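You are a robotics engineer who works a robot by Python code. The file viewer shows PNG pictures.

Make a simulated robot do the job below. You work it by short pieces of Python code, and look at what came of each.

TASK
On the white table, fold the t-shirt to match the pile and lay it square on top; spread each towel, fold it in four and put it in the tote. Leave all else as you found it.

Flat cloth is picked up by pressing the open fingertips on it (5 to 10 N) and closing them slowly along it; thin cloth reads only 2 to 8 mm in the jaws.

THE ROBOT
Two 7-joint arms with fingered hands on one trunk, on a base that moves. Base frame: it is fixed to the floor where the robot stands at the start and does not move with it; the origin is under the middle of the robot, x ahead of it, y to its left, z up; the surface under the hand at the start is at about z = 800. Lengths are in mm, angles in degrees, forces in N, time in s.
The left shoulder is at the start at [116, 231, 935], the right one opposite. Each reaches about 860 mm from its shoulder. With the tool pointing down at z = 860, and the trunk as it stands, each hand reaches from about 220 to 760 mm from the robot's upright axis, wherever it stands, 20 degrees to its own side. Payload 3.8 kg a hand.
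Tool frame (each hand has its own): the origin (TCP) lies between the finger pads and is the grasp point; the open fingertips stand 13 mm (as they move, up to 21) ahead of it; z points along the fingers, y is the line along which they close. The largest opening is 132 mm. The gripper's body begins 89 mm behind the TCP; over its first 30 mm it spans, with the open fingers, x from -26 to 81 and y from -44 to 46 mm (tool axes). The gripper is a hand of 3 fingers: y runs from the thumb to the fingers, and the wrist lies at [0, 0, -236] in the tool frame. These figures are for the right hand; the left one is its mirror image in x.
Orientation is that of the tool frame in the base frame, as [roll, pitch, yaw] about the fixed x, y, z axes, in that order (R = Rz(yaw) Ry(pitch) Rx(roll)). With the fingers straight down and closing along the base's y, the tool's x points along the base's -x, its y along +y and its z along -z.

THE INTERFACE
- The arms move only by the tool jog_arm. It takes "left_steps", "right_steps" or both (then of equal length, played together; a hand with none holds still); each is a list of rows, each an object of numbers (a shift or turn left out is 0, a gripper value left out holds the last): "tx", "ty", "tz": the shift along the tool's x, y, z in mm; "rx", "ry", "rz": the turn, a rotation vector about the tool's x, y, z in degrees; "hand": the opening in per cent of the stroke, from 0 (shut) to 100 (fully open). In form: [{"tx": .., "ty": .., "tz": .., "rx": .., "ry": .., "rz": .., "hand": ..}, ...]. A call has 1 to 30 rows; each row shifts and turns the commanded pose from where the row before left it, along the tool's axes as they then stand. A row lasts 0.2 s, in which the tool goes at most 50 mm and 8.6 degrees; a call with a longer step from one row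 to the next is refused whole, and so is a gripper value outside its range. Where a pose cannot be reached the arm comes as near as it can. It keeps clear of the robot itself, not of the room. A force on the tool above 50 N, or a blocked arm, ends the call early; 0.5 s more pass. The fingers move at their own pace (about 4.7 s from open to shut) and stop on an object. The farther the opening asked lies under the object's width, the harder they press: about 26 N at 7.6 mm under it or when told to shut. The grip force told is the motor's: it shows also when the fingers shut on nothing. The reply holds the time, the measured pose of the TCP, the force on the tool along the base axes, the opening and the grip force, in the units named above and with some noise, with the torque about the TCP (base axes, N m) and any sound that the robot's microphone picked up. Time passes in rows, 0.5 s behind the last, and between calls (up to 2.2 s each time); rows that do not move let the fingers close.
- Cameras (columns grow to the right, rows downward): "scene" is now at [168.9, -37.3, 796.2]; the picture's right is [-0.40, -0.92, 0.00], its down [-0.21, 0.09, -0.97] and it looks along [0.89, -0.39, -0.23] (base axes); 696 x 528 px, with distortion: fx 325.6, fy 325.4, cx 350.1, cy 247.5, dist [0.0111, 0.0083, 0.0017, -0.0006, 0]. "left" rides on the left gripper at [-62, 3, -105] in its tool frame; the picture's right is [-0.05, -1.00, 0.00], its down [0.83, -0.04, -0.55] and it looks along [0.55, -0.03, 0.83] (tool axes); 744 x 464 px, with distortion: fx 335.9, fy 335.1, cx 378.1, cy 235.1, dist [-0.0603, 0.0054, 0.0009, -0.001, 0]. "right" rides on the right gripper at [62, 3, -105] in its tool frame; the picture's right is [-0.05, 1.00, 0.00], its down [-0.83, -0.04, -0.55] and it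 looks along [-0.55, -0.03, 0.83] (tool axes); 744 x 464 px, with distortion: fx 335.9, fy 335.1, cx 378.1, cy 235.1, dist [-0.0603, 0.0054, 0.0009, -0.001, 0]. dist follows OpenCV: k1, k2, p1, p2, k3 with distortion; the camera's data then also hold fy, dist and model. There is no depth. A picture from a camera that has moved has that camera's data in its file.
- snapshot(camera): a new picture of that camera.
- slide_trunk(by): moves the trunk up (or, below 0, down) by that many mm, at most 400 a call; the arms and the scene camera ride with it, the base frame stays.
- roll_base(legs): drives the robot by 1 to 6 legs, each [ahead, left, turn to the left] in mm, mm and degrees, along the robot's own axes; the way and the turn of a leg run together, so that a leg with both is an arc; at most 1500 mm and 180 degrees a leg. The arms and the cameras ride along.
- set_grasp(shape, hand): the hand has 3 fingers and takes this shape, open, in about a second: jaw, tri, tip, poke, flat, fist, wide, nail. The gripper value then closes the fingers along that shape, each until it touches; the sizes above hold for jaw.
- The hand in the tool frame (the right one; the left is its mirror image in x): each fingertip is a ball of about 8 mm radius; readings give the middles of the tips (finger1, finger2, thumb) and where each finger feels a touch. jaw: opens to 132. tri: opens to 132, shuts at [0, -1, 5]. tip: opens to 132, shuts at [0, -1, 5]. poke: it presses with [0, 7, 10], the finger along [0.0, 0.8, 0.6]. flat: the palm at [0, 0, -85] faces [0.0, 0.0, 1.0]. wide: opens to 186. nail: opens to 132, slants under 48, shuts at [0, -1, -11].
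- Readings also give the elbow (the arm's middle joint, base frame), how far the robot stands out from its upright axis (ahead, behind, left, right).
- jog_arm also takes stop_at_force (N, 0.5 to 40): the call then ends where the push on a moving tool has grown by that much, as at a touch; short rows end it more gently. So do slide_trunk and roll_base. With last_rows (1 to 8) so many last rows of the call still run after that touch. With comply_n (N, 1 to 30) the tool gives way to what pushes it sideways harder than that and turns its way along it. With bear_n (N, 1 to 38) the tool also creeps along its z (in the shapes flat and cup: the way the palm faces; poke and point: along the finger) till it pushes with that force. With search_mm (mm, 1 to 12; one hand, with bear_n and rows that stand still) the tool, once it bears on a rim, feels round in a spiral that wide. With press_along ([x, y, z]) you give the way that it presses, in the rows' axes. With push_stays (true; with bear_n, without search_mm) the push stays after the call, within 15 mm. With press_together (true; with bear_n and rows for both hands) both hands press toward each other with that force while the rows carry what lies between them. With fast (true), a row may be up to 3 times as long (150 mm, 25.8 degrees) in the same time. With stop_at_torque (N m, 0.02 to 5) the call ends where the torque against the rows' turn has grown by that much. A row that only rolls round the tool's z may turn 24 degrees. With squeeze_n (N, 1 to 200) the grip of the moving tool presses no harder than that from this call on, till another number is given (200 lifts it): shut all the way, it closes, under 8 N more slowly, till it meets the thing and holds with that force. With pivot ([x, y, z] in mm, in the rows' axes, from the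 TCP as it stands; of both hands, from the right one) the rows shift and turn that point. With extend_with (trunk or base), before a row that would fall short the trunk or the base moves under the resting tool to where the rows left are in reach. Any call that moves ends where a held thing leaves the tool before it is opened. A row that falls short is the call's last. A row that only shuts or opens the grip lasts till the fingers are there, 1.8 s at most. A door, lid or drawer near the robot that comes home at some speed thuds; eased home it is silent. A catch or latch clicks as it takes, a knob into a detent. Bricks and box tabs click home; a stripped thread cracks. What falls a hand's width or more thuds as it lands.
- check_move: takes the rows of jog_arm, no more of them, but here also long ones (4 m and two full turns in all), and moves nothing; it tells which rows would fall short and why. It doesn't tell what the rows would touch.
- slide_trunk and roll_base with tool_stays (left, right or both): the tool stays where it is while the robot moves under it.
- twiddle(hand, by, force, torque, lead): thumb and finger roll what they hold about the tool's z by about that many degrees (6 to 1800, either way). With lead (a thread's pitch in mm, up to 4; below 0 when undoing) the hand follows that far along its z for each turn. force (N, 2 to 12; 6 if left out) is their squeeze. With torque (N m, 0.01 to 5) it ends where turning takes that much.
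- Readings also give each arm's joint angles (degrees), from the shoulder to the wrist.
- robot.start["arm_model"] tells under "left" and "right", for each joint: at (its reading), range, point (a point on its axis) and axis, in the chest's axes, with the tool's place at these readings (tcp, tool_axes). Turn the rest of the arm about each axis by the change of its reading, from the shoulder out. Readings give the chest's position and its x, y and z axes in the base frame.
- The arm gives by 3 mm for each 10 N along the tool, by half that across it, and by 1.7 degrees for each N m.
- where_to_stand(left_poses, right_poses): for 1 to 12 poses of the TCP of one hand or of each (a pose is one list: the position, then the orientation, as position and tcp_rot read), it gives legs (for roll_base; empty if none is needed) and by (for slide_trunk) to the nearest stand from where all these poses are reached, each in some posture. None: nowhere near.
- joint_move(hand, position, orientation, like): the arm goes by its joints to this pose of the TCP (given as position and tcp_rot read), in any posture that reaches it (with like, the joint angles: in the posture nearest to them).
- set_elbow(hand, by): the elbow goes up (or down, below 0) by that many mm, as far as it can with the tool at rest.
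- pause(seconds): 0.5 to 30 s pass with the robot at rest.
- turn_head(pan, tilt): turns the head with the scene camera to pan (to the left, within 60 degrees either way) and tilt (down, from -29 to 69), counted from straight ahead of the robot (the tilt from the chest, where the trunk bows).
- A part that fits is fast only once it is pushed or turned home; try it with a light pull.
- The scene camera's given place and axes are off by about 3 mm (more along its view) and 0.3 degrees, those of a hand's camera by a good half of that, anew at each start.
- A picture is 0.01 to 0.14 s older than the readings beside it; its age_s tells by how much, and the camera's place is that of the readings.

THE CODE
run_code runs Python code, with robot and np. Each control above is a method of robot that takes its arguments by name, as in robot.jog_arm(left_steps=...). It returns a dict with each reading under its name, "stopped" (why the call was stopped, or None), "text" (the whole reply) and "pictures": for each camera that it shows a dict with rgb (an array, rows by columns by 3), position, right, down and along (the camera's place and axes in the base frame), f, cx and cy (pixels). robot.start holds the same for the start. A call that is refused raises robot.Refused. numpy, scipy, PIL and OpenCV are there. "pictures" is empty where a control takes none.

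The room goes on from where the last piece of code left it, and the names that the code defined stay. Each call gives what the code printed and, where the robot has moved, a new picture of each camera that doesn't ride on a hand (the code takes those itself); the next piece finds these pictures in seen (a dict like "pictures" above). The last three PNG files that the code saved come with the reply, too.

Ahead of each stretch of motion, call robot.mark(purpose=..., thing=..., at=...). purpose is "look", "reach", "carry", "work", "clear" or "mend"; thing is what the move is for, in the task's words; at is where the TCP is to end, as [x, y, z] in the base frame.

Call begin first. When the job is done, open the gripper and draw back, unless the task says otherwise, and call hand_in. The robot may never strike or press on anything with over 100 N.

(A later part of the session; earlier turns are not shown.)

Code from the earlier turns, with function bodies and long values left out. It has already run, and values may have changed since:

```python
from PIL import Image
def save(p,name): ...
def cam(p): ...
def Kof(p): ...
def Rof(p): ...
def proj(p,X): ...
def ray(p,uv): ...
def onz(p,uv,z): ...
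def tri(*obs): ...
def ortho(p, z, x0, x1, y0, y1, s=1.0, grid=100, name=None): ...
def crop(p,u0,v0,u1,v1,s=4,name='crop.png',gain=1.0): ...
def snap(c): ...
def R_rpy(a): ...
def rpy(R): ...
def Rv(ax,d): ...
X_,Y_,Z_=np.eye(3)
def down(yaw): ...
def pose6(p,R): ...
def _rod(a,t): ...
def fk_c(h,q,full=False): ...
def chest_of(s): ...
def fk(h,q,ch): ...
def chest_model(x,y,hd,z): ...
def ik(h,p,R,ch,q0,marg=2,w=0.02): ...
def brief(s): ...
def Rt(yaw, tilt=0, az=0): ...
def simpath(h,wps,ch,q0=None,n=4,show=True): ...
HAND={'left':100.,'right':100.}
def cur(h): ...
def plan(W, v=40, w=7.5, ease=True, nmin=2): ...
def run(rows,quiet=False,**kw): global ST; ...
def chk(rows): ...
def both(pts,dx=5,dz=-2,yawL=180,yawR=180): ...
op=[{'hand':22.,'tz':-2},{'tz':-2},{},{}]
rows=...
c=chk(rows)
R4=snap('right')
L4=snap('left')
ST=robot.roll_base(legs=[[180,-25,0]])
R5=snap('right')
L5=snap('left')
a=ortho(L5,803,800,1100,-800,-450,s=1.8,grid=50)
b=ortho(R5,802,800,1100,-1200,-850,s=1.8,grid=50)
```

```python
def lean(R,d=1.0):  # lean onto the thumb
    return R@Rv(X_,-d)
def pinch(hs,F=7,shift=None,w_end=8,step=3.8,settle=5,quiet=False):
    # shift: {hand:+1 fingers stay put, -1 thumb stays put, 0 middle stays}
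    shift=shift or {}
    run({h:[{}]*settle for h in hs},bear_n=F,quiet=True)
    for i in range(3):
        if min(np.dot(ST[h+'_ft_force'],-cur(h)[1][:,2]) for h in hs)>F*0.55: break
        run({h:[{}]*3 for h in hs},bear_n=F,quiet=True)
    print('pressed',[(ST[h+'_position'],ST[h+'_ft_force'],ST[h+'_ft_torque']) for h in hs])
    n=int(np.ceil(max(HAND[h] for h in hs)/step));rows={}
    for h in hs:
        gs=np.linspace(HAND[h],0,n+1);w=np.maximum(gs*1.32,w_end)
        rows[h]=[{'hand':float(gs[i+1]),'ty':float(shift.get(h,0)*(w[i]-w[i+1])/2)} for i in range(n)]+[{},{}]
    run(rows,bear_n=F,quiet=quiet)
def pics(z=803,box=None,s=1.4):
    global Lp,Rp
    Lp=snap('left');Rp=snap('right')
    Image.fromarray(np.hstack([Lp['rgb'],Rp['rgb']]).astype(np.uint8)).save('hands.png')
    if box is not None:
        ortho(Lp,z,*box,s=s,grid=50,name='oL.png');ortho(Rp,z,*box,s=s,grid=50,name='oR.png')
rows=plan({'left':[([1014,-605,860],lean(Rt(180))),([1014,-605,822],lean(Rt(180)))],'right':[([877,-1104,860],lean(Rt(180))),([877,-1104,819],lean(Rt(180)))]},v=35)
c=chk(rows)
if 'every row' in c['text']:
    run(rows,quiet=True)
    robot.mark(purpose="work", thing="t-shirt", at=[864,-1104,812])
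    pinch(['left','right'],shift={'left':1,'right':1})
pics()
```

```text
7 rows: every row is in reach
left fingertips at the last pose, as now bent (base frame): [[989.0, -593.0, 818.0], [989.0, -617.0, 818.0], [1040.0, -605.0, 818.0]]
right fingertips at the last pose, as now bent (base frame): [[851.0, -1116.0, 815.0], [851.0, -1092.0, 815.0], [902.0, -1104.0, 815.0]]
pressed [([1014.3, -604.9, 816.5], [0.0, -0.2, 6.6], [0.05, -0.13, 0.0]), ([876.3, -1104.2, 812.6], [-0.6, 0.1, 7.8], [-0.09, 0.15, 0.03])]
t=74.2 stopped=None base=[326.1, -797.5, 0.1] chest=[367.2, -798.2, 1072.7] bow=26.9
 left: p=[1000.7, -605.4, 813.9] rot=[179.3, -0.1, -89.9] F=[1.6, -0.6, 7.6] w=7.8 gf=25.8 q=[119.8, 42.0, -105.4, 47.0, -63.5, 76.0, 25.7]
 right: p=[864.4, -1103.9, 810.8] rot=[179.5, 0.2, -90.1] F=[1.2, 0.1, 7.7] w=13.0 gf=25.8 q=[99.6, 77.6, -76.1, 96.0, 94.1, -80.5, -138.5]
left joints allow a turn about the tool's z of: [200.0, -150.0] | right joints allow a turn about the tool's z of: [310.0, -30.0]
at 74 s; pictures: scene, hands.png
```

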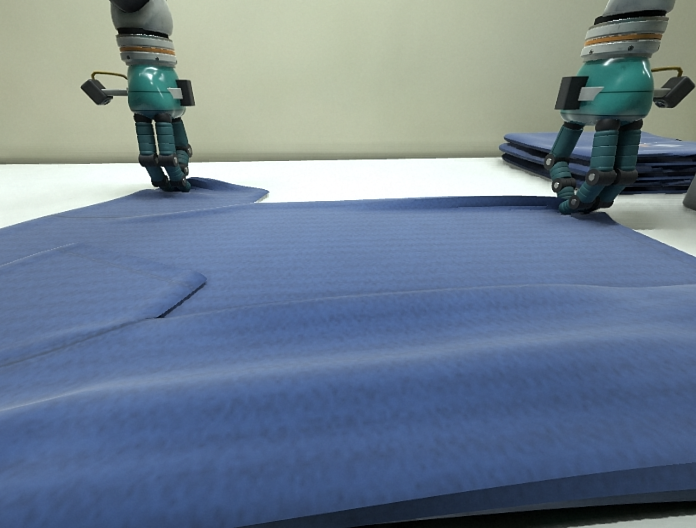

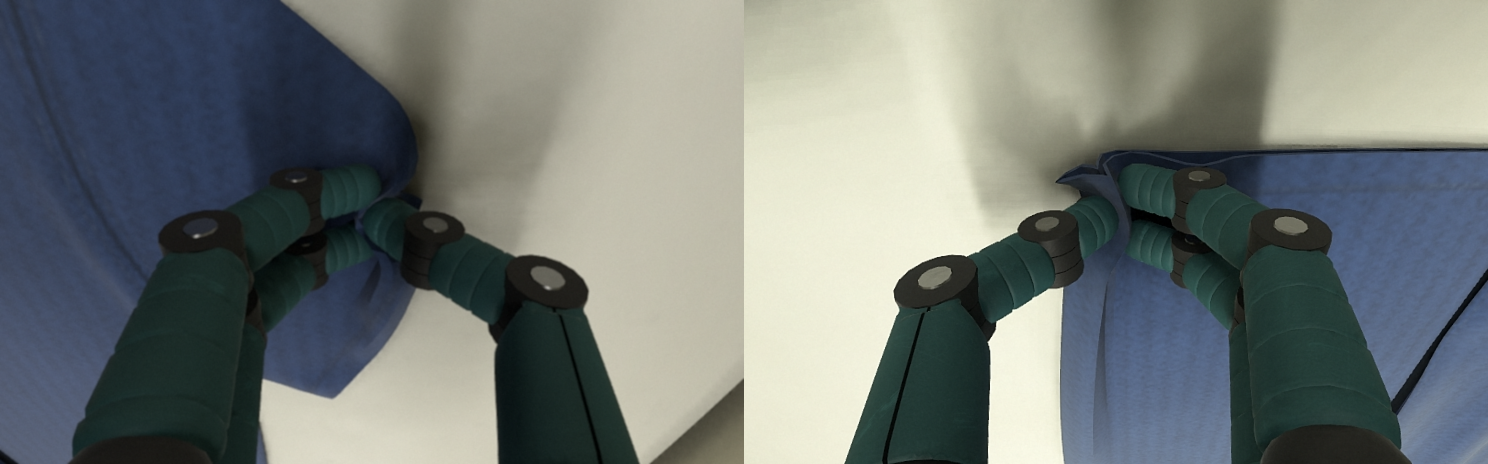

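```python
yL,yR=-605,-1104
robot.mark(purpose="work", thing="t-shirt", at=[785,yR,826])
def arc(cx,rx,z0,rz,y,angs,tilts,yaw=180):
    return [([cx+rx*np.cos(np.radians(a)),y,z0+rz*np.sin(np.radians(a))],Rt(yaw,t)) for a,t in zip(angs,tilts)]
rows=plan({'left':arc(813,187,814,158,yL,[20,45,70,90],[2,5,8,10]),'right':arc(817,47,811,40,yR,[20,45,70,90],[2,5,8,10])},v=25)
c=chk(rows)
if 'every row' in c['text']: run(rows)
pics()
```

```text
12 rows: every row is in reach
left fingertips at the last pose, as now bent (base frame): [[807.0, -592.0, 965.0], [807.0, -616.0, 965.0], [817.0, -604.0, 971.0]]
right fingertips at the last pose, as now bent (base frame): [[807.0, -1116.0, 843.0], [807.0, -1092.0, 843.0], [824.0, -1104.0, 849.0]]
t=77.0 stopped=None base=[326.1, -797.5, 0.1] chest=[367.9, -798.4, 1073.1] bow=26.9
 left: p=[813.3, -604.0, 968.8] rot=[-170.1, -0.1, -90.1] F=[0.1, -0.4, -0.1] w=7.4 gf=26.0 q=[147.8, 77.1, -107.0, 115.9, -72.9, 74.8, 63.0]
 right: p=[816.0, -1104.1, 848.2] rot=[-170.5, -0.3, -89.8] F=[0.3, 0.6, -0.1] w=7.7 gf=26.2 q=[98.9, 90.8, -72.8, 118.3, 88.1, -75.2, -127.4]
left joints allow a turn about the tool's z of: [230.0, -110.0] | right joints allow a turn about the tool's z of: [300.0, -40.0]
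at 78 s; pictures: scene, hands.png
```

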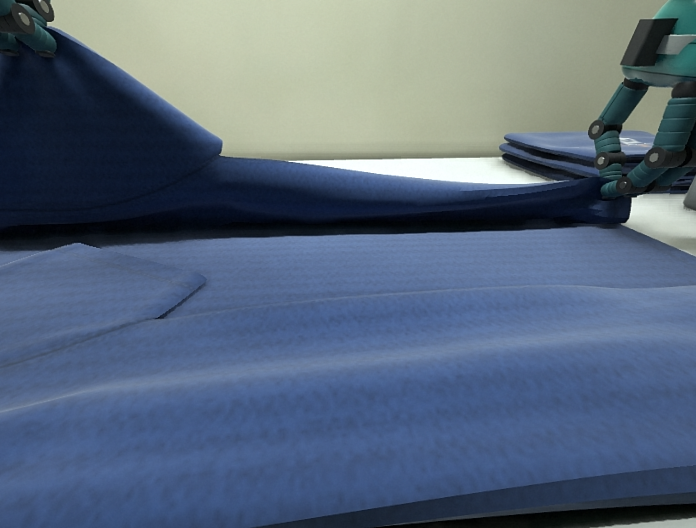

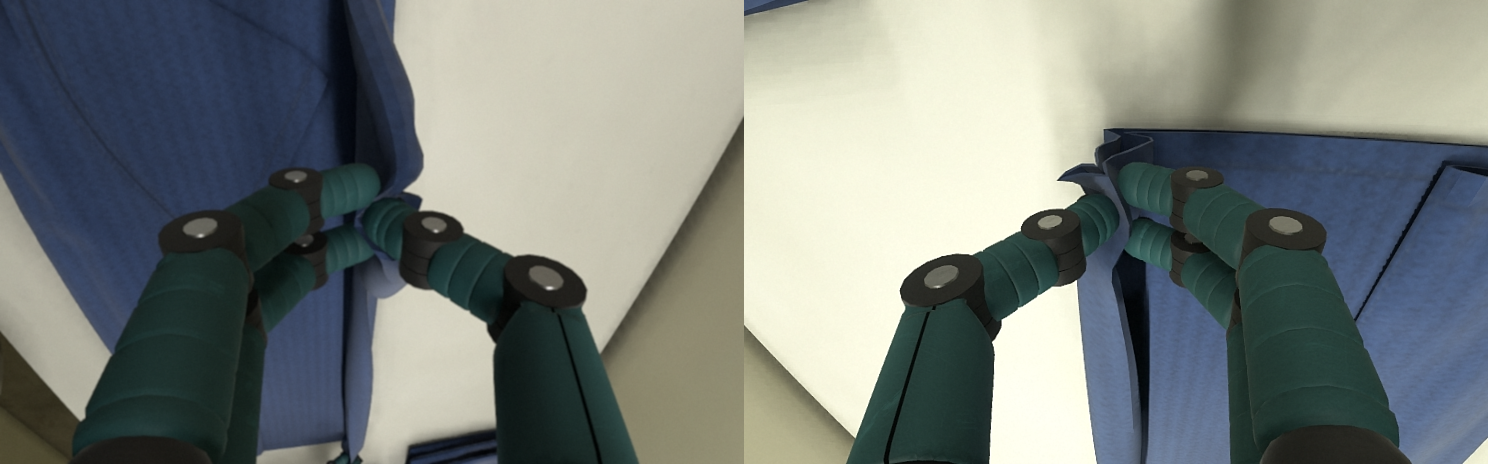

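```python
ch=chest_model(200,-645,0,1073.8)
simpath('left',[cur('left'),([640,yL,835],Rt(180,25)),([600,yL,840],Rt(180,15))],ch)
simpath('right',[cur('right'),([785,yR,828],Rt(180,25)),([740,yR,835],Rt(180,15))],ch)
ST=robot.roll_base(legs=[[-126,152,0]],tool_stays='both');brief(ST)
rows=plan({'left':arc(813,165,826,145,yL,[115,140,165],[16,22,28]),'right':arc(817,36,822,28,yR,[115,140,165],[16,22,28])},v=25)
c=chk(rows)
if 'every row' in c['text']: run(rows)
pics(806,(500,950,-1200,-350))
```

```text
left [ 813.3 -604.   968.8] [ 140.3   42.  -102.1   73.1  -67.6   76.8   55.8] 0.0 0.0
  left [ 640. -605.  835.] [ 138.2   44.6 -109.6  129.2 -110.5   65.9  119.3] 0.0 0.0
  left [ 600. -605.  840.] [ 138.7   46.6 -106.4  129.8  -97.6   63.9  112.8] 0.0 0.0
  right [  816.  -1104.1   848.2] [  97.2   82.   -71.8   71.8   94.8  -76.1 -167.1] 0.0 0.0
  right [  785. -1104.   828.] [  87.1   96.9  -72.4   96.5   87.3  -51.  -153.8] 0.0 0.0
  right [  740. -1104.   835.] [  89.1   99.1  -72.1   98.3   93.7  -62.3 -156.8] 0.0 0.0
t=82.9 stopped=None base=[200.6, -648.7, 0.3] chest=[240.2, -646.4, 1073.2] bow=26.9
 left: p=[812.6, -604.3, 968.6] rot=[-170.3, -0.1, -90.1] F=[-0.2, -0.3, -0.2] w=7.2 gf=25.9 q=[140.5, 41.7, -102.6, 72.5, -67.1, 76.7, 55.1]
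 right: p=[815.9, -1103.1, 848.3] rot=[-170.3, -0.5, -89.8] F=[0.2, 0.6, 0.0] w=6.7 gf=26.1 q=[98.0, 82.2, -73.0, 72.3, 95.0, -75.5, -166.6]

10 rows: every row is in reach
left fingertips at the last pose, as now bent (base frame): [[648.0, -593.0, 857.0], [649.0, -617.0, 858.0], [657.0, -605.0, 865.0]]
right fingertips at the last pose, as now bent (base frame): [[777.0, -1116.0, 822.0], [778.0, -1092.0, 823.0], [788.0, -1104.0, 831.0]]
t=85.9 stopped=None base=[200.6, -648.7, 0.3] chest=[240.3, -646.5, 1073.3] bow=26.9
 left: p=[653.4, -605.0, 863.0] rot=[-152.1, 0.1, -90.0] F=[-0.3, -0.5, -0.1] w=7.2 gf=25.8 q=[145.5, 44.9, -113.4, 128.8, -108.3, 62.6, 118.7]
 right: p=[781.8, -1104.4, 828.5] rot=[-151.9, 0.1, -90.0] F=[0.6, 0.6, -0.4] w=6.6 gf=26.2 q=[85.9, 99.1, -72.9, 99.7, 84.5, -46.6, -150.8]
left joints allow a turn about the tool's z of: [300.0, -60.0] | right joints allow a turn about the tool's z of: [320.0, -20.0]
at 86 s; pictures: scene, hands.png, oL.png, oR.png
```

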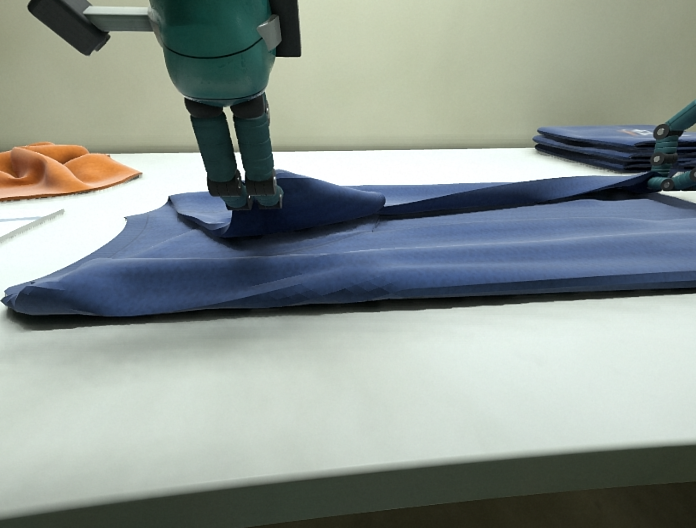

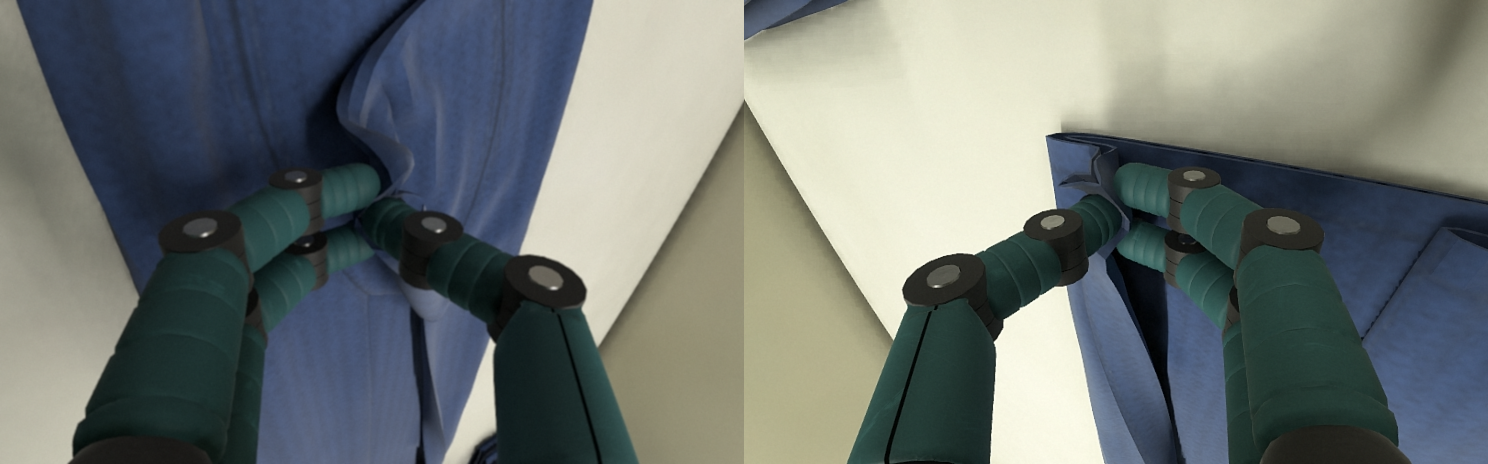

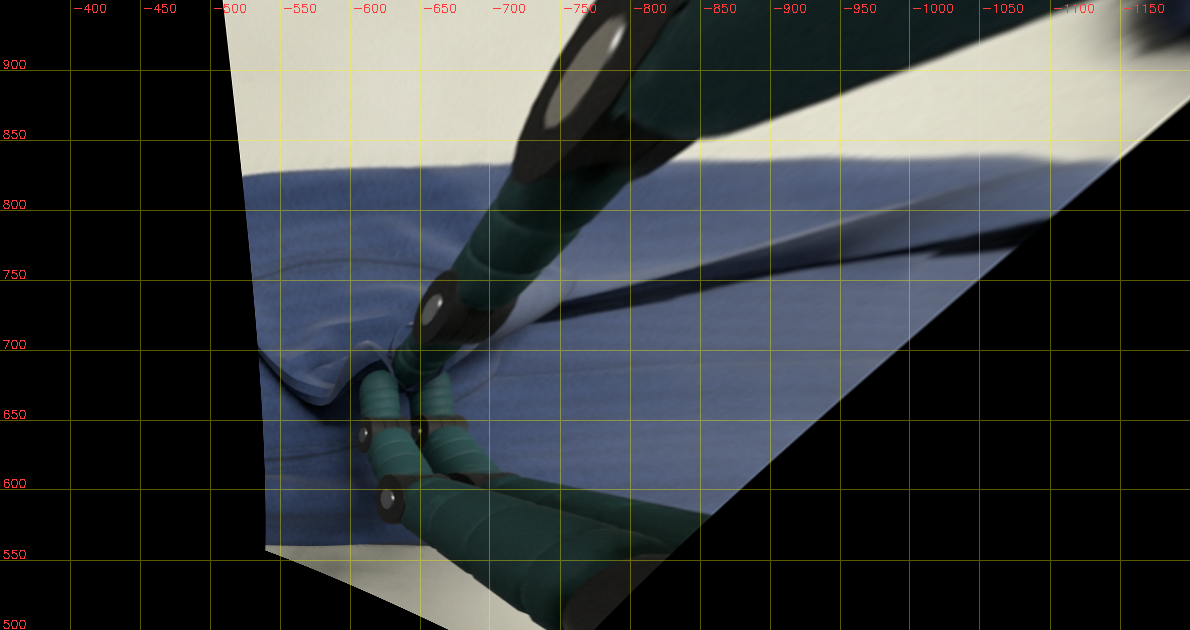

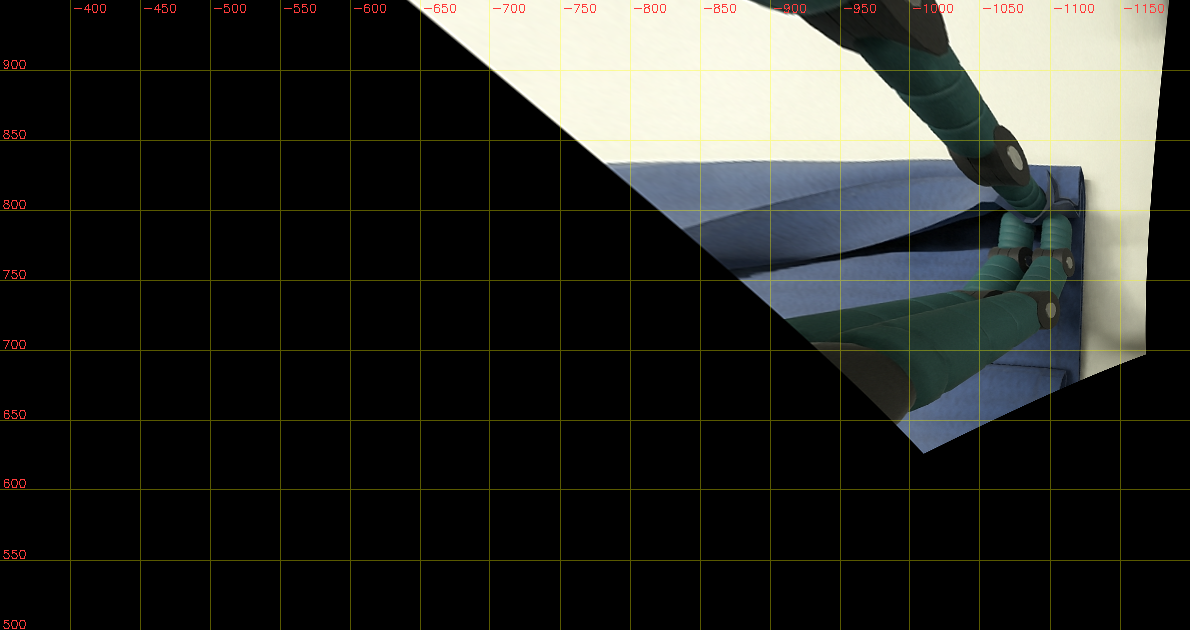

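```python
rows=plan({'left':[([624,yL,836],Rt(180,28))],'right':[([757,yR,826],Rt(180,28))]},v=12)
c=chk(rows)
if 'every row' in c['text']: run(rows)
pics(808,(500,950,-1200,-350))
```

```text
5 rows: every row is in reach
left fingertips at the last pose, as now bent (base frame): [[619.0, -593.0, 830.0], [620.0, -617.0, 830.0], [628.0, -605.0, 838.0]]
right fingertips at the last pose, as now bent (base frame): [[752.0, -1116.0, 819.0], [753.0, -1092.0, 821.0], [763.0, -1104.0, 829.0]]
t=87.6 stopped=None base=[200.5, -648.7, 0.3] chest=[240.2, -646.5, 1073.6] bow=26.8
 left: p=[624.5, -605.1, 836.1] rot=[-152.1, 0.2, -89.9] F=[-0.3, -0.3, -0.1] w=7.2 gf=25.9 q=[142.9, 41.4, -114.1, 133.0, -114.0, 64.8, 127.7]
 right: p=[757.2, -1104.0, 826.3] rot=[-152.3, 0.1, -90.0] F=[0.7, 1.1, 0.1] w=6.6 gf=26.0 q=[84.3, 102.8, -73.3, 104.7, 83.7, -45.0, -148.7]
left joints allow a turn about the tool's z of: [320.0, -70.0] | right joints allow a turn about the tool's z of: [320.0, -20.0]
at 88 s; pictures: scene, hands.png, oL.png, oR.png
```

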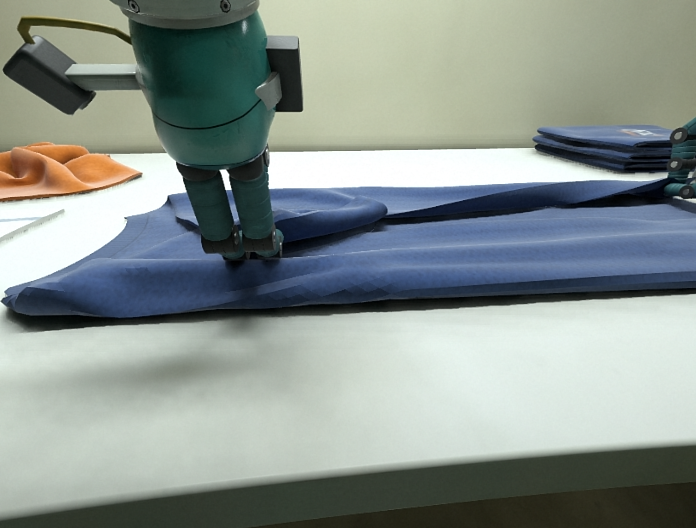

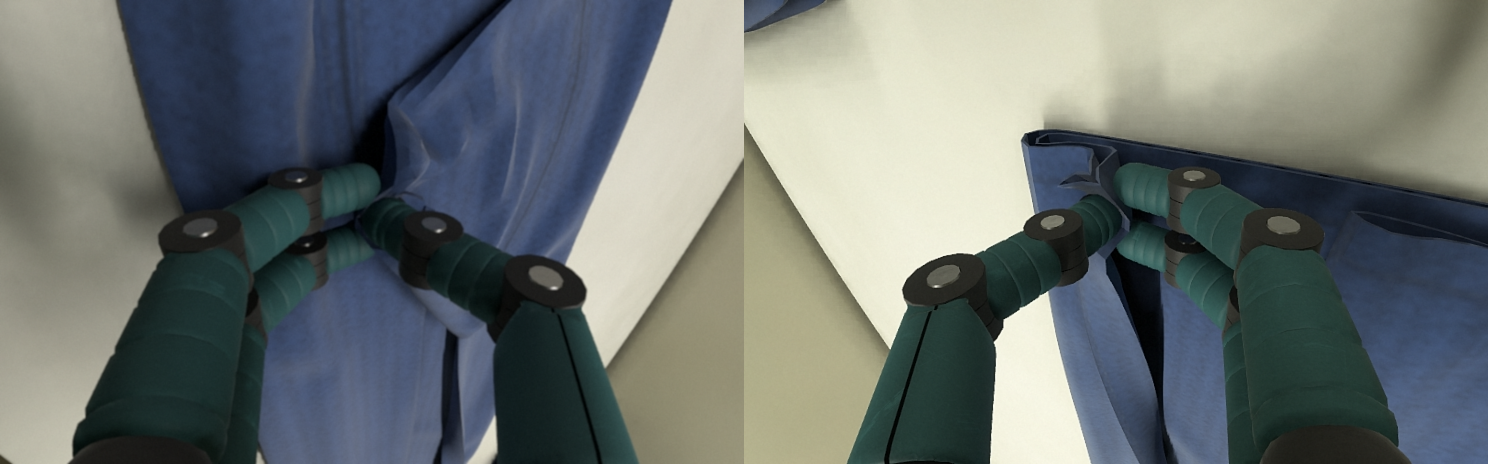

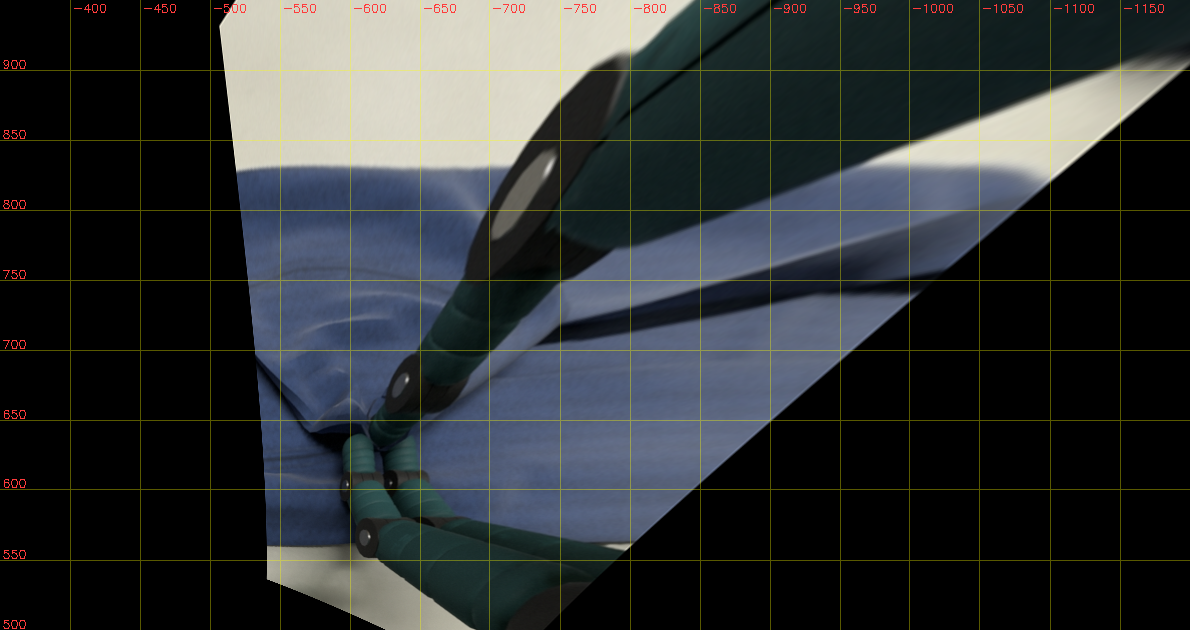

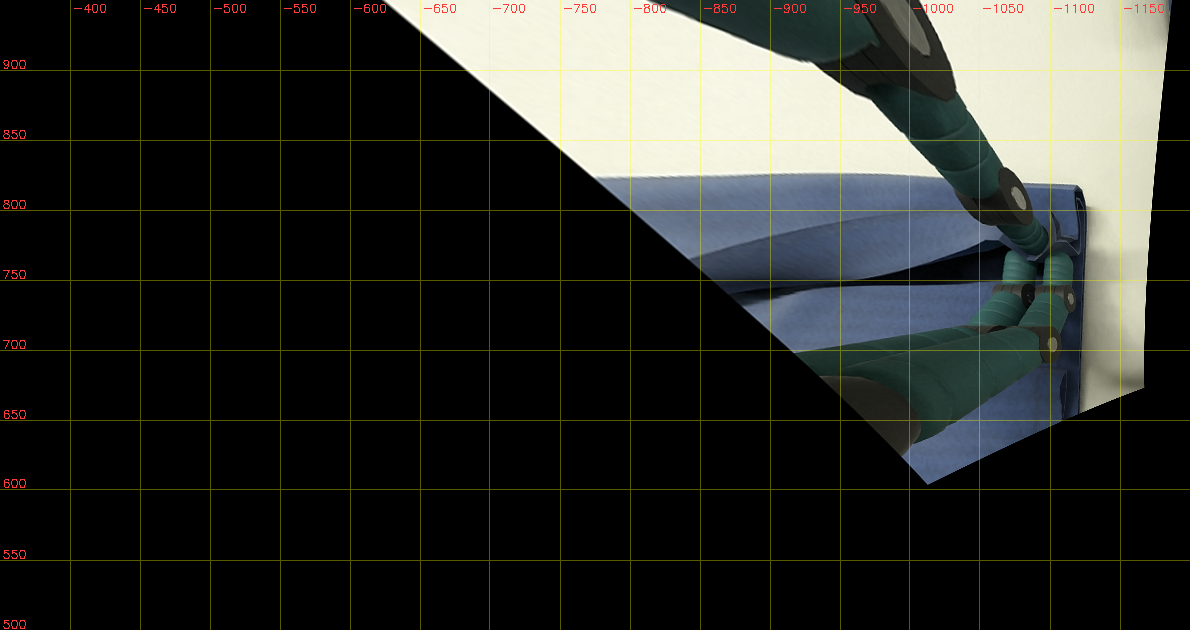

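```python
robot.mark(purpose="clear", thing="t-shirt", at=[700,-1050,1000])
op=[{'hand':22.,'tz':-3},{'tz':-3},{},{}]
run({'left':op,'right':op},quiet=True)
rows=plan({'left':[([592,yL,842],Rt(180,16)),([585,yL,890],Rt(180,8))],'right':[([712,yR,832],Rt(180,16)),([700,yR,880],Rt(180,8))]},v=15)
c=chk(rows)
if 'every row' in c['text']: run(rows)
pics(808,(500,950,-1200,-350))
```

```text
8 rows: every row is in reach
left fingertips at the last pose, as now bent (base frame): [[563.0, -593.0, 882.0], [562.0, -617.0, 881.0], [609.0, -605.0, 889.0]]
right fingertips at the last pose, as now bent (base frame): [[678.0, -1116.0, 872.0], [678.0, -1092.0, 871.0], [724.0, -1104.0, 879.0]]
t=91.0 stopped=None base=[200.5, -648.7, 0.3] chest=[240.3, -646.5, 1072.7] bow=26.9
 left: p=[583.7, -604.8, 889.8] rot=[-171.6, -0.2, -89.9] F=[-0.2, -0.3, -0.2] w=29.1 gf=0.2 q=[146.8, 50.6, -105.6, 127.6, -79.1, 62.4, 100.7]
 right: p=[699.7, -1104.0, 880.8] rot=[-171.9, -0.2, -90.0] F=[0.3, 0.5, 0.1] w=29.6 gf=0.0 q=[91.4, 103.1, -67.2, 100.9, 99.1, -75.5, -157.9]
left joints allow a turn about the tool's z of: [270.0, -80.0] | right joints allow a turn about the tool's z of: [330.0, -10.0]
at 91 s; pictures: scene, hands.png, oL.png, oR.png
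```

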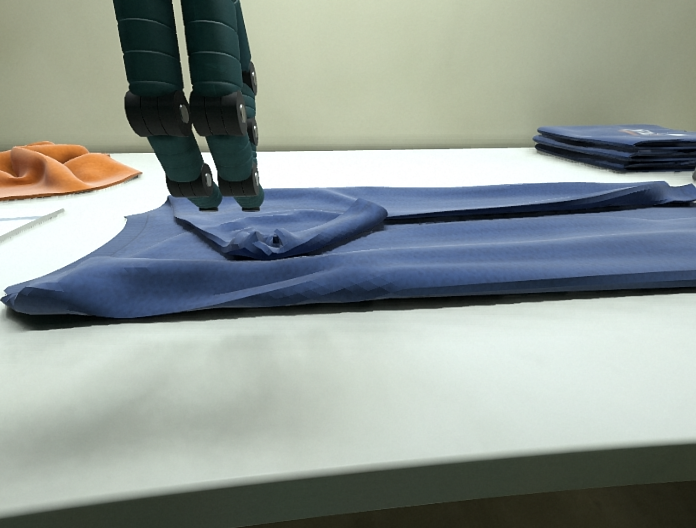

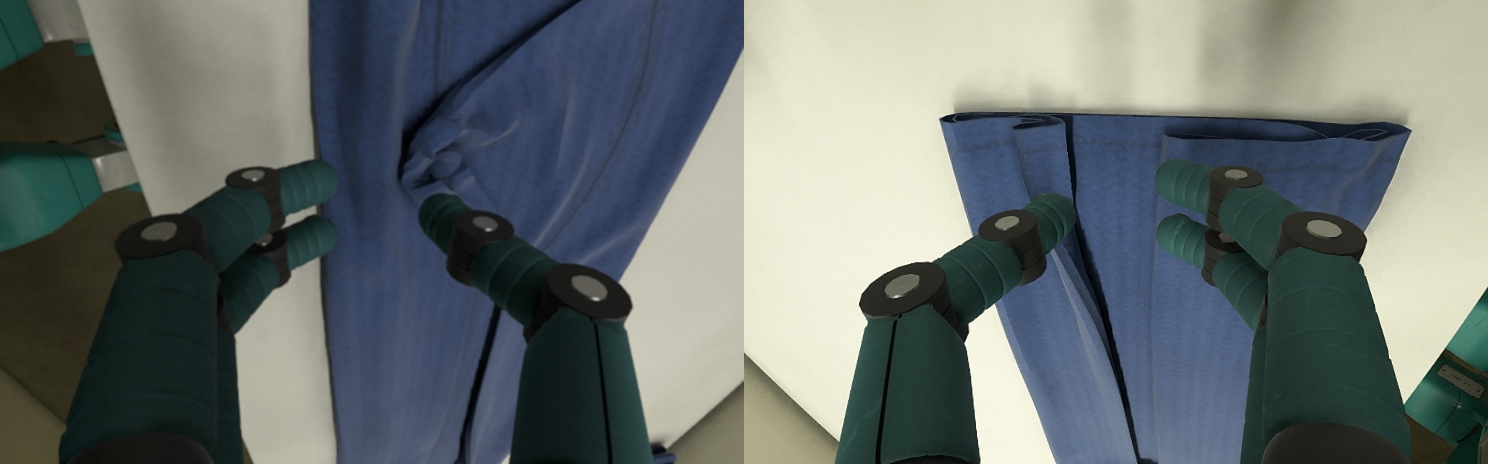

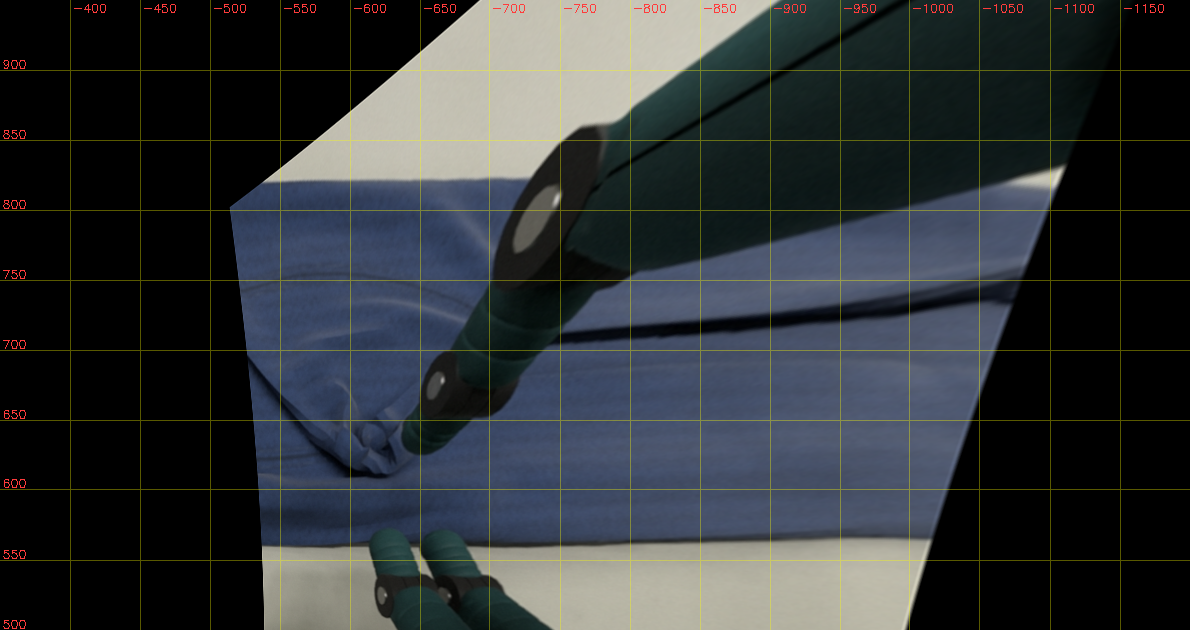

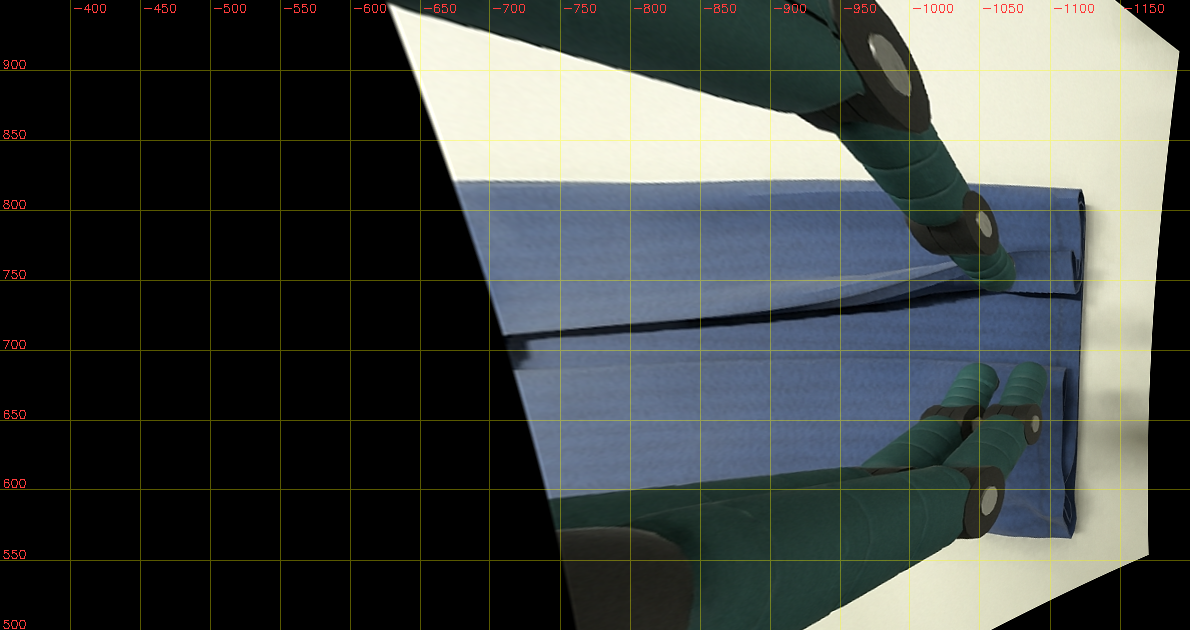

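```python
QL=np.array([115,60,-75,70,-80,85,-50.]);QR=np.array([110,60,-70,70,95,-85,-60.])
def reach(h,p,R,ch):
    q,e,a=ik(h,p,R,ch,QL if h=='left' else QR)
    return q,e+a*3
def Rtt(yaw,tx=0,ty=0):
    # lean so that the tool points toward +x by tx and toward +y by ty
    return Rv(X_,ty)@Rv(Y_,-tx)@down(yaw) 
import itertools
for hd in (0,-15,-30):
  for by in (-1100,-1200,-1300):
    ch=chest_model(345,by,hd,1074);out=[]
    for (y,z,txl,txr,ty) in ((-1530,1230,55,35,-15),(-1360,1050,45,25,-20),(-1195,885,35,15,-20)):
        ql,el=reach('left',[1165,y,z],Rtt(90,txl,ty),ch);qr,er=reach('right',[960,y,z],Rtt(90,txr,ty),ch)
        out.append(f"L e{el:.0f} el{ql[3]:.0f} R e{er:.0f} el{qr[3]:.0f}")
    print(hd,by,' | '.join(out))
```

```text
0 -1100 L e248 el11 R e0 el74 | L e101 el11 R e0 el96 | L e28 el11 R e0 el80
0 -1200 L e176 el11 R e0 el80 | L e44 el11 R e0 el90 | L e0 el26 R e0 el62
0 -1300 L e113 el11 R e0 el80 | L e1 el12 R e0 el78 | L e0 el43 R e2 el12
-15 -1100 L e186 el11 R e0 el56 | L e36 el11 R e0 el78 | L e0 el50 R e0 el55
-15 -1200 L e115 el11 R e0 el62 | L e0 el39 R e0 el70 | L e0 el65 R e1 el12
-15 -1300 L e54 el11 R e0 el61 | L e0 el63 R e0 el54 | L e0 el71 R e50 el12
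-30 -1100 L e123 el11 R e5 el11 | L e0 el44 R e0 el53 | L e0 el76 R e12 el11
-30 -1200 L e56 el11 R e0 el29 | L e0 el70 R e0 el42 | L e0 el85 R e49 el20
-30 -1300 L e0 el17 R e0 el27 | L e0 el83 R e9 el11 | L e0 el87 R e102 el30
at 91 s; pictures: none, as the robot has not moved
```

```python
def base(): return np.array(ST['robot x, y, heading'],float)
def T2(b): return Rv(Z_,b[2]) if b[2] else np.eye(3),np.array([b[0],b[1],0.])
def before(p,R,bto):
    # pose to take now so that it is (p,R) after the base has ridden to bto
    R0_,t0=T2(base());R1_,t1=T2(bto);M=R0_@R1_.T
    return M@(np.asarray(p,float)-t1)+t0,M@R
def leg_to(bto):
    # one arc leg: constant twist in the robot's axes
    b=base();d=T2(b)[0].T@np.array([bto[0]-b[0],bto[1]-b[1],0]);th=np.radians(bto[2]-b[2])
    if abs(th)>1e-3:
        V=np.array([[np.sin(th),-(1-np.cos(th))],[1-np.cos(th),np.sin(th)]])/th;u=np.linalg.solve(V,d[:2])
    else: u=d[:2]
    return [float(u[0]),float(u[1]),float(np.degrees(th))]
for b,pts in (((235,-850,-15),[(-1085,815,0),(-1040,930,8),(-930,1050,15)]),((235,-550,-15),[(-630,1050,-5),(-520,950,5),(-458,835,15),(-410,850,10)])):
    ch=chest_model(*b,1074)
    for y,z,ty in pts:
        ql,el=reach('left',[793,y,z],Rtt(90,0,-ty),ch);qr,er=reach('right',[587,y,z],Rtt(90,0,-ty),ch)
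        print(b,y,z,ql,round(el),qr,round(er))
```

```text
(235, -850, -15) -1085 815 [118.5  12.8 -82.1  40.7 -84.7  84.8 -22.1] 0 [102.4  65.1 -74.5 127.3  87.4 -84.4 -19.5] 0
(235, -850, -15) -1040 930 [124.1  32.9 -77.1  65.9 -78.7  86.  -14.7] 0 [123.3  56.  -74.  123.  103.9 -96.3 -10.5] 0
(235, -850, -15) -930 1050 [128.8  56.  -71.   82.3 -69.1  90.8 -16.2] 0 [ 145.2   35.5  -75.   100.8  119.4 -106.    -6.7] 0
(235, -550, -15) -630 1050 [135.4  42.4 -78.1  67.4 -72.6 107.2 -18.5] 0 [137.1  47.5 -67.3 108.8 119.8 -93.2  -8.8] 0
(235, -550, -15) -520 950 [119.1  69.  -75.2  98.2 -74.9  89.4 -18.3] 0 [135.5  20.5 -74.8  97.6 107.9 -92.9   1.7] 0
(235, -550, -15) -458 835 [101.5  82.3 -77.2 107.4 -78.3  66.7 -28.7] 0 [127.3  -1.9 -81.3  78.4  95.8 -97.1   1.6] 0
(235, -550, -15) -410 850 [103.6  87.2 -78.3 108.1 -77.6  72.  -31.8] 0 [129.8  -6.6 -78.4  70.9  96.5 -94.6  -0.6] 0
at 91 s; pictures: none, as the robot has not moved
```

```python
robot.mark(purpose="reach", thing="t-shirt", at=[587,-1079,820])
B=(240,-890,-15)
pl,Rl=before([793,-1060,960],Rt(90),B);pr,Rr=before([587,-1055,960],Rt(90),B)
print(pl,pr,leg_to(B))
rows=plan({'left':[([640,-620,950],Rt(165),26),(pl,Rl,26)],'right':[([680,-1070,945],Rt(165),26),(pr,Rr,26)]})
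c=chk(rows)
if 'every row' in c['text']:
    run(rows)
    ST=robot.roll_base(legs=[leg_to(B)]);brief(ST)
pics(808,(500,950,-1300,-500))
```

```text
[ 778.8 -666.8  960. ] [ 578.7 -716.3  960. ] [70.25352977698417, -234.96152719281093, -15.300000000000002]
14 rows: every row is in reach
left fingertips at the last pose, as now bent (base frame): [[785.0, -643.0, 955.0], [762.0, -648.0, 954.0], [786.0, -690.0, 956.0]]
right fingertips at the last pose, as now bent (base frame): [[562.0, -699.0, 954.0], [584.0, -691.0, 953.0], [585.0, -740.0, 955.0]]
t=94.3 stopped=None base=[200.5, -648.7, 0.3] chest=[240.2, -646.6, 1073.3] bow=26.9
 left: p=[779.5, -667.0, 959.5] rot=[180.0, -0.4, -164.9] F=[-0.1, -0.3, 0.1] w=33.4 gf=0.1 q=[134.5, 30.8, -90.7, 60.0, -66.9, 89.5, -18.7]
 right: p=[579.4, -716.4, 959.0] rot=[-180.0, 0.1, -164.9] F=[0.3, 0.7, 0.0] w=33.8 gf=0.1 q=[123.1, 57.7, -68.1, 122.2, 108.7, -93.6, -11.3]
left joints allow a turn about the tool's z of: [150.0, -200.0] | right joints allow a turn about the tool's z of: [190.0, -160.0]
t=97.2 stopped=None base=[235.5, -883.2, -15.5] chest=[276.3, -898.0, 1073.4] bow=26.9
 left: p=[790.0, -1062.3, 959.5] rot=[180.0, -0.4, 179.6] F=[-0.2, -0.3, 0.2] w=33.4 gf=0.1 q=[134.5, 30.8, -90.7, 60.1, -66.9, 89.5, -18.6]
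 right: p=[583.5, -1056.2, 959.1] rot=[179.8, 0.1, 179.6] F=[0.2, 0.2, -0.1] w=33.8 gf=0.1 q=[123.1, 57.8, -68.0, 122.3, 108.8, -93.5, -11.4]
at 97 s; pictures: scene, hands.png, oL.png, oR.png
```

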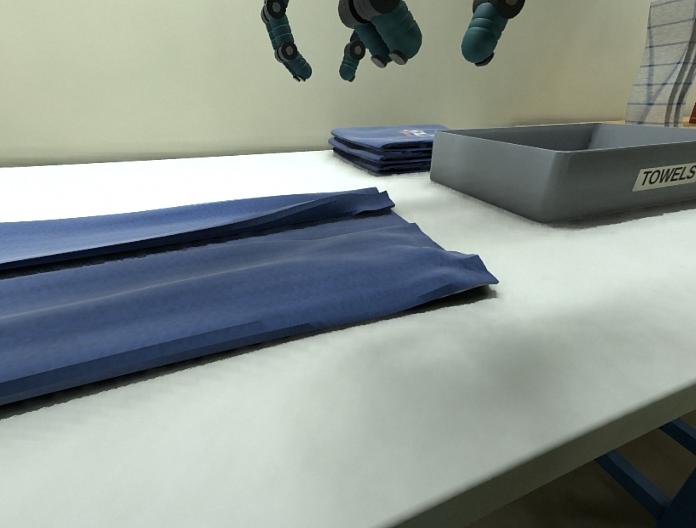

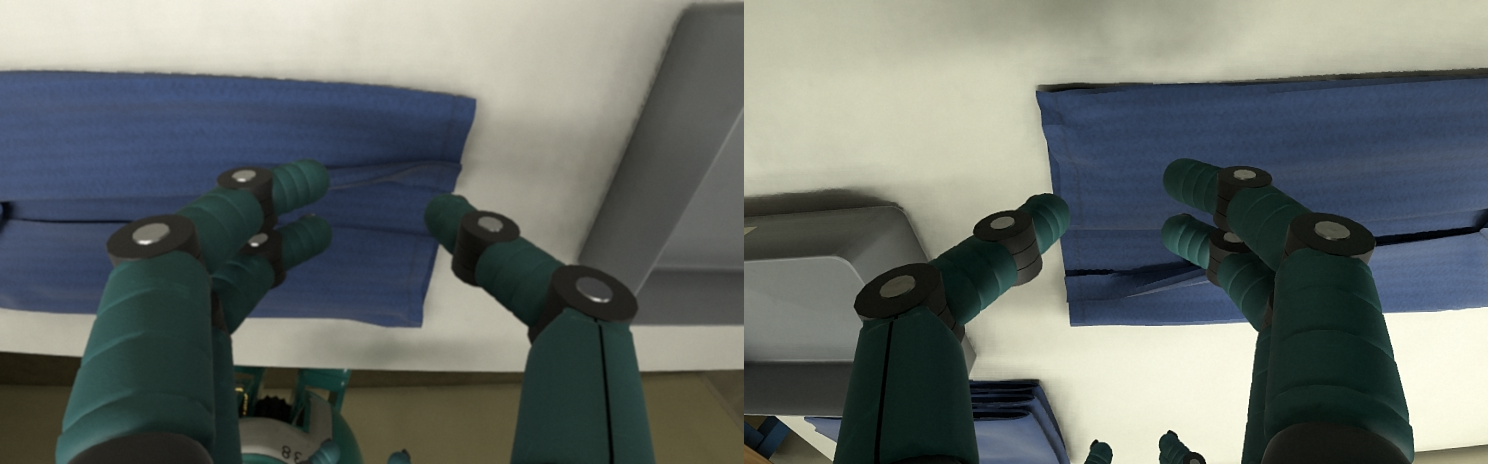

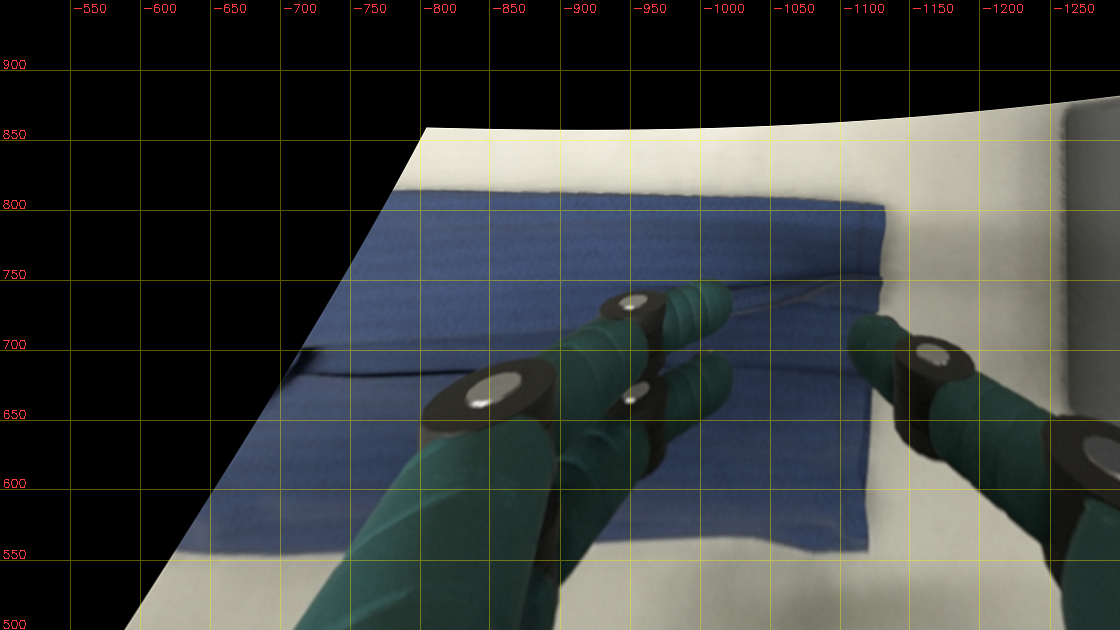

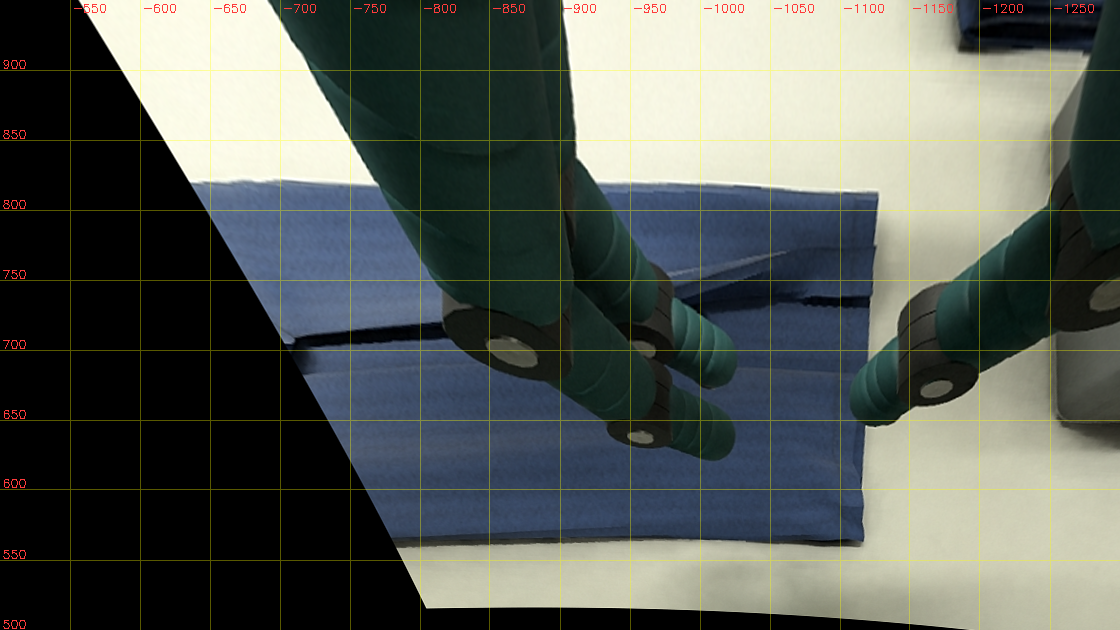

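```python
xL,xR=782,587
rows=plan({'left':[([xL,-1098,870],lean(Rt(90),.7)),([xL,-1098,828],lean(Rt(90),.7))],'right':[([xR,-1081,870],lean(Rt(90),.7)),([xR,-1081,828],lean(Rt(90),.7))]},v=30)
c=chk(rows)
if 'every row' in c['text']:
    run(rows,quiet=True)
    robot.mark(purpose="work", thing="t-shirt", at=[587,-1068,815])
    pinch(['left','right'],F=8,shift={'left':1,'right':1},w_end=12)
pics()
```

```text
6 rows: every row is in reach
left fingertips at the last pose, as now bent (base frame): [[794.0, -1073.0, 823.0], [770.0, -1073.0, 822.0], [782.0, -1124.0, 824.0]]
right fingertips at the last pose, as now bent (base frame): [[575.0, -1056.0, 822.0], [599.0, -1056.0, 822.0], [587.0, -1107.0, 824.0]]
pressed [([781.9, -1097.7, 818.7], [-0.3, 0.2, 6.2], [0.01, -0.04, 0.03]), ([586.8, -1080.4, 816.2], [0.6, -0.1, 5.8], [-0.06, 0.05, 0.01])]
t=102.3 stopped=None base=[235.5, -883.4, -15.5] chest=[275.6, -897.9, 1072.7] bow=26.9
 left: p=[781.7, -1088.1, 816.7] rot=[179.7, 0.0, 180.0] F=[-0.8, -2.0, 8.6] w=12.2 gf=26.2 q=[123.5, 23.4, -94.9, 59.1, -73.7, 77.3, -15.1]
 right: p=[586.8, -1069.8, 813.2] rot=[179.4, 0.3, -179.9] F=[0.4, -1.5, 8.0] w=13.3 gf=26.0 q=[107.3, 56.4, -78.0, 126.0, 87.4, -83.2, -11.8]
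left joints allow a turn about the tool's z of: [150.0, -190.0] | right joints allow a turn about the tool's z of: [180.0, -160.0]
at 102 s; pictures: scene, hands.png
```

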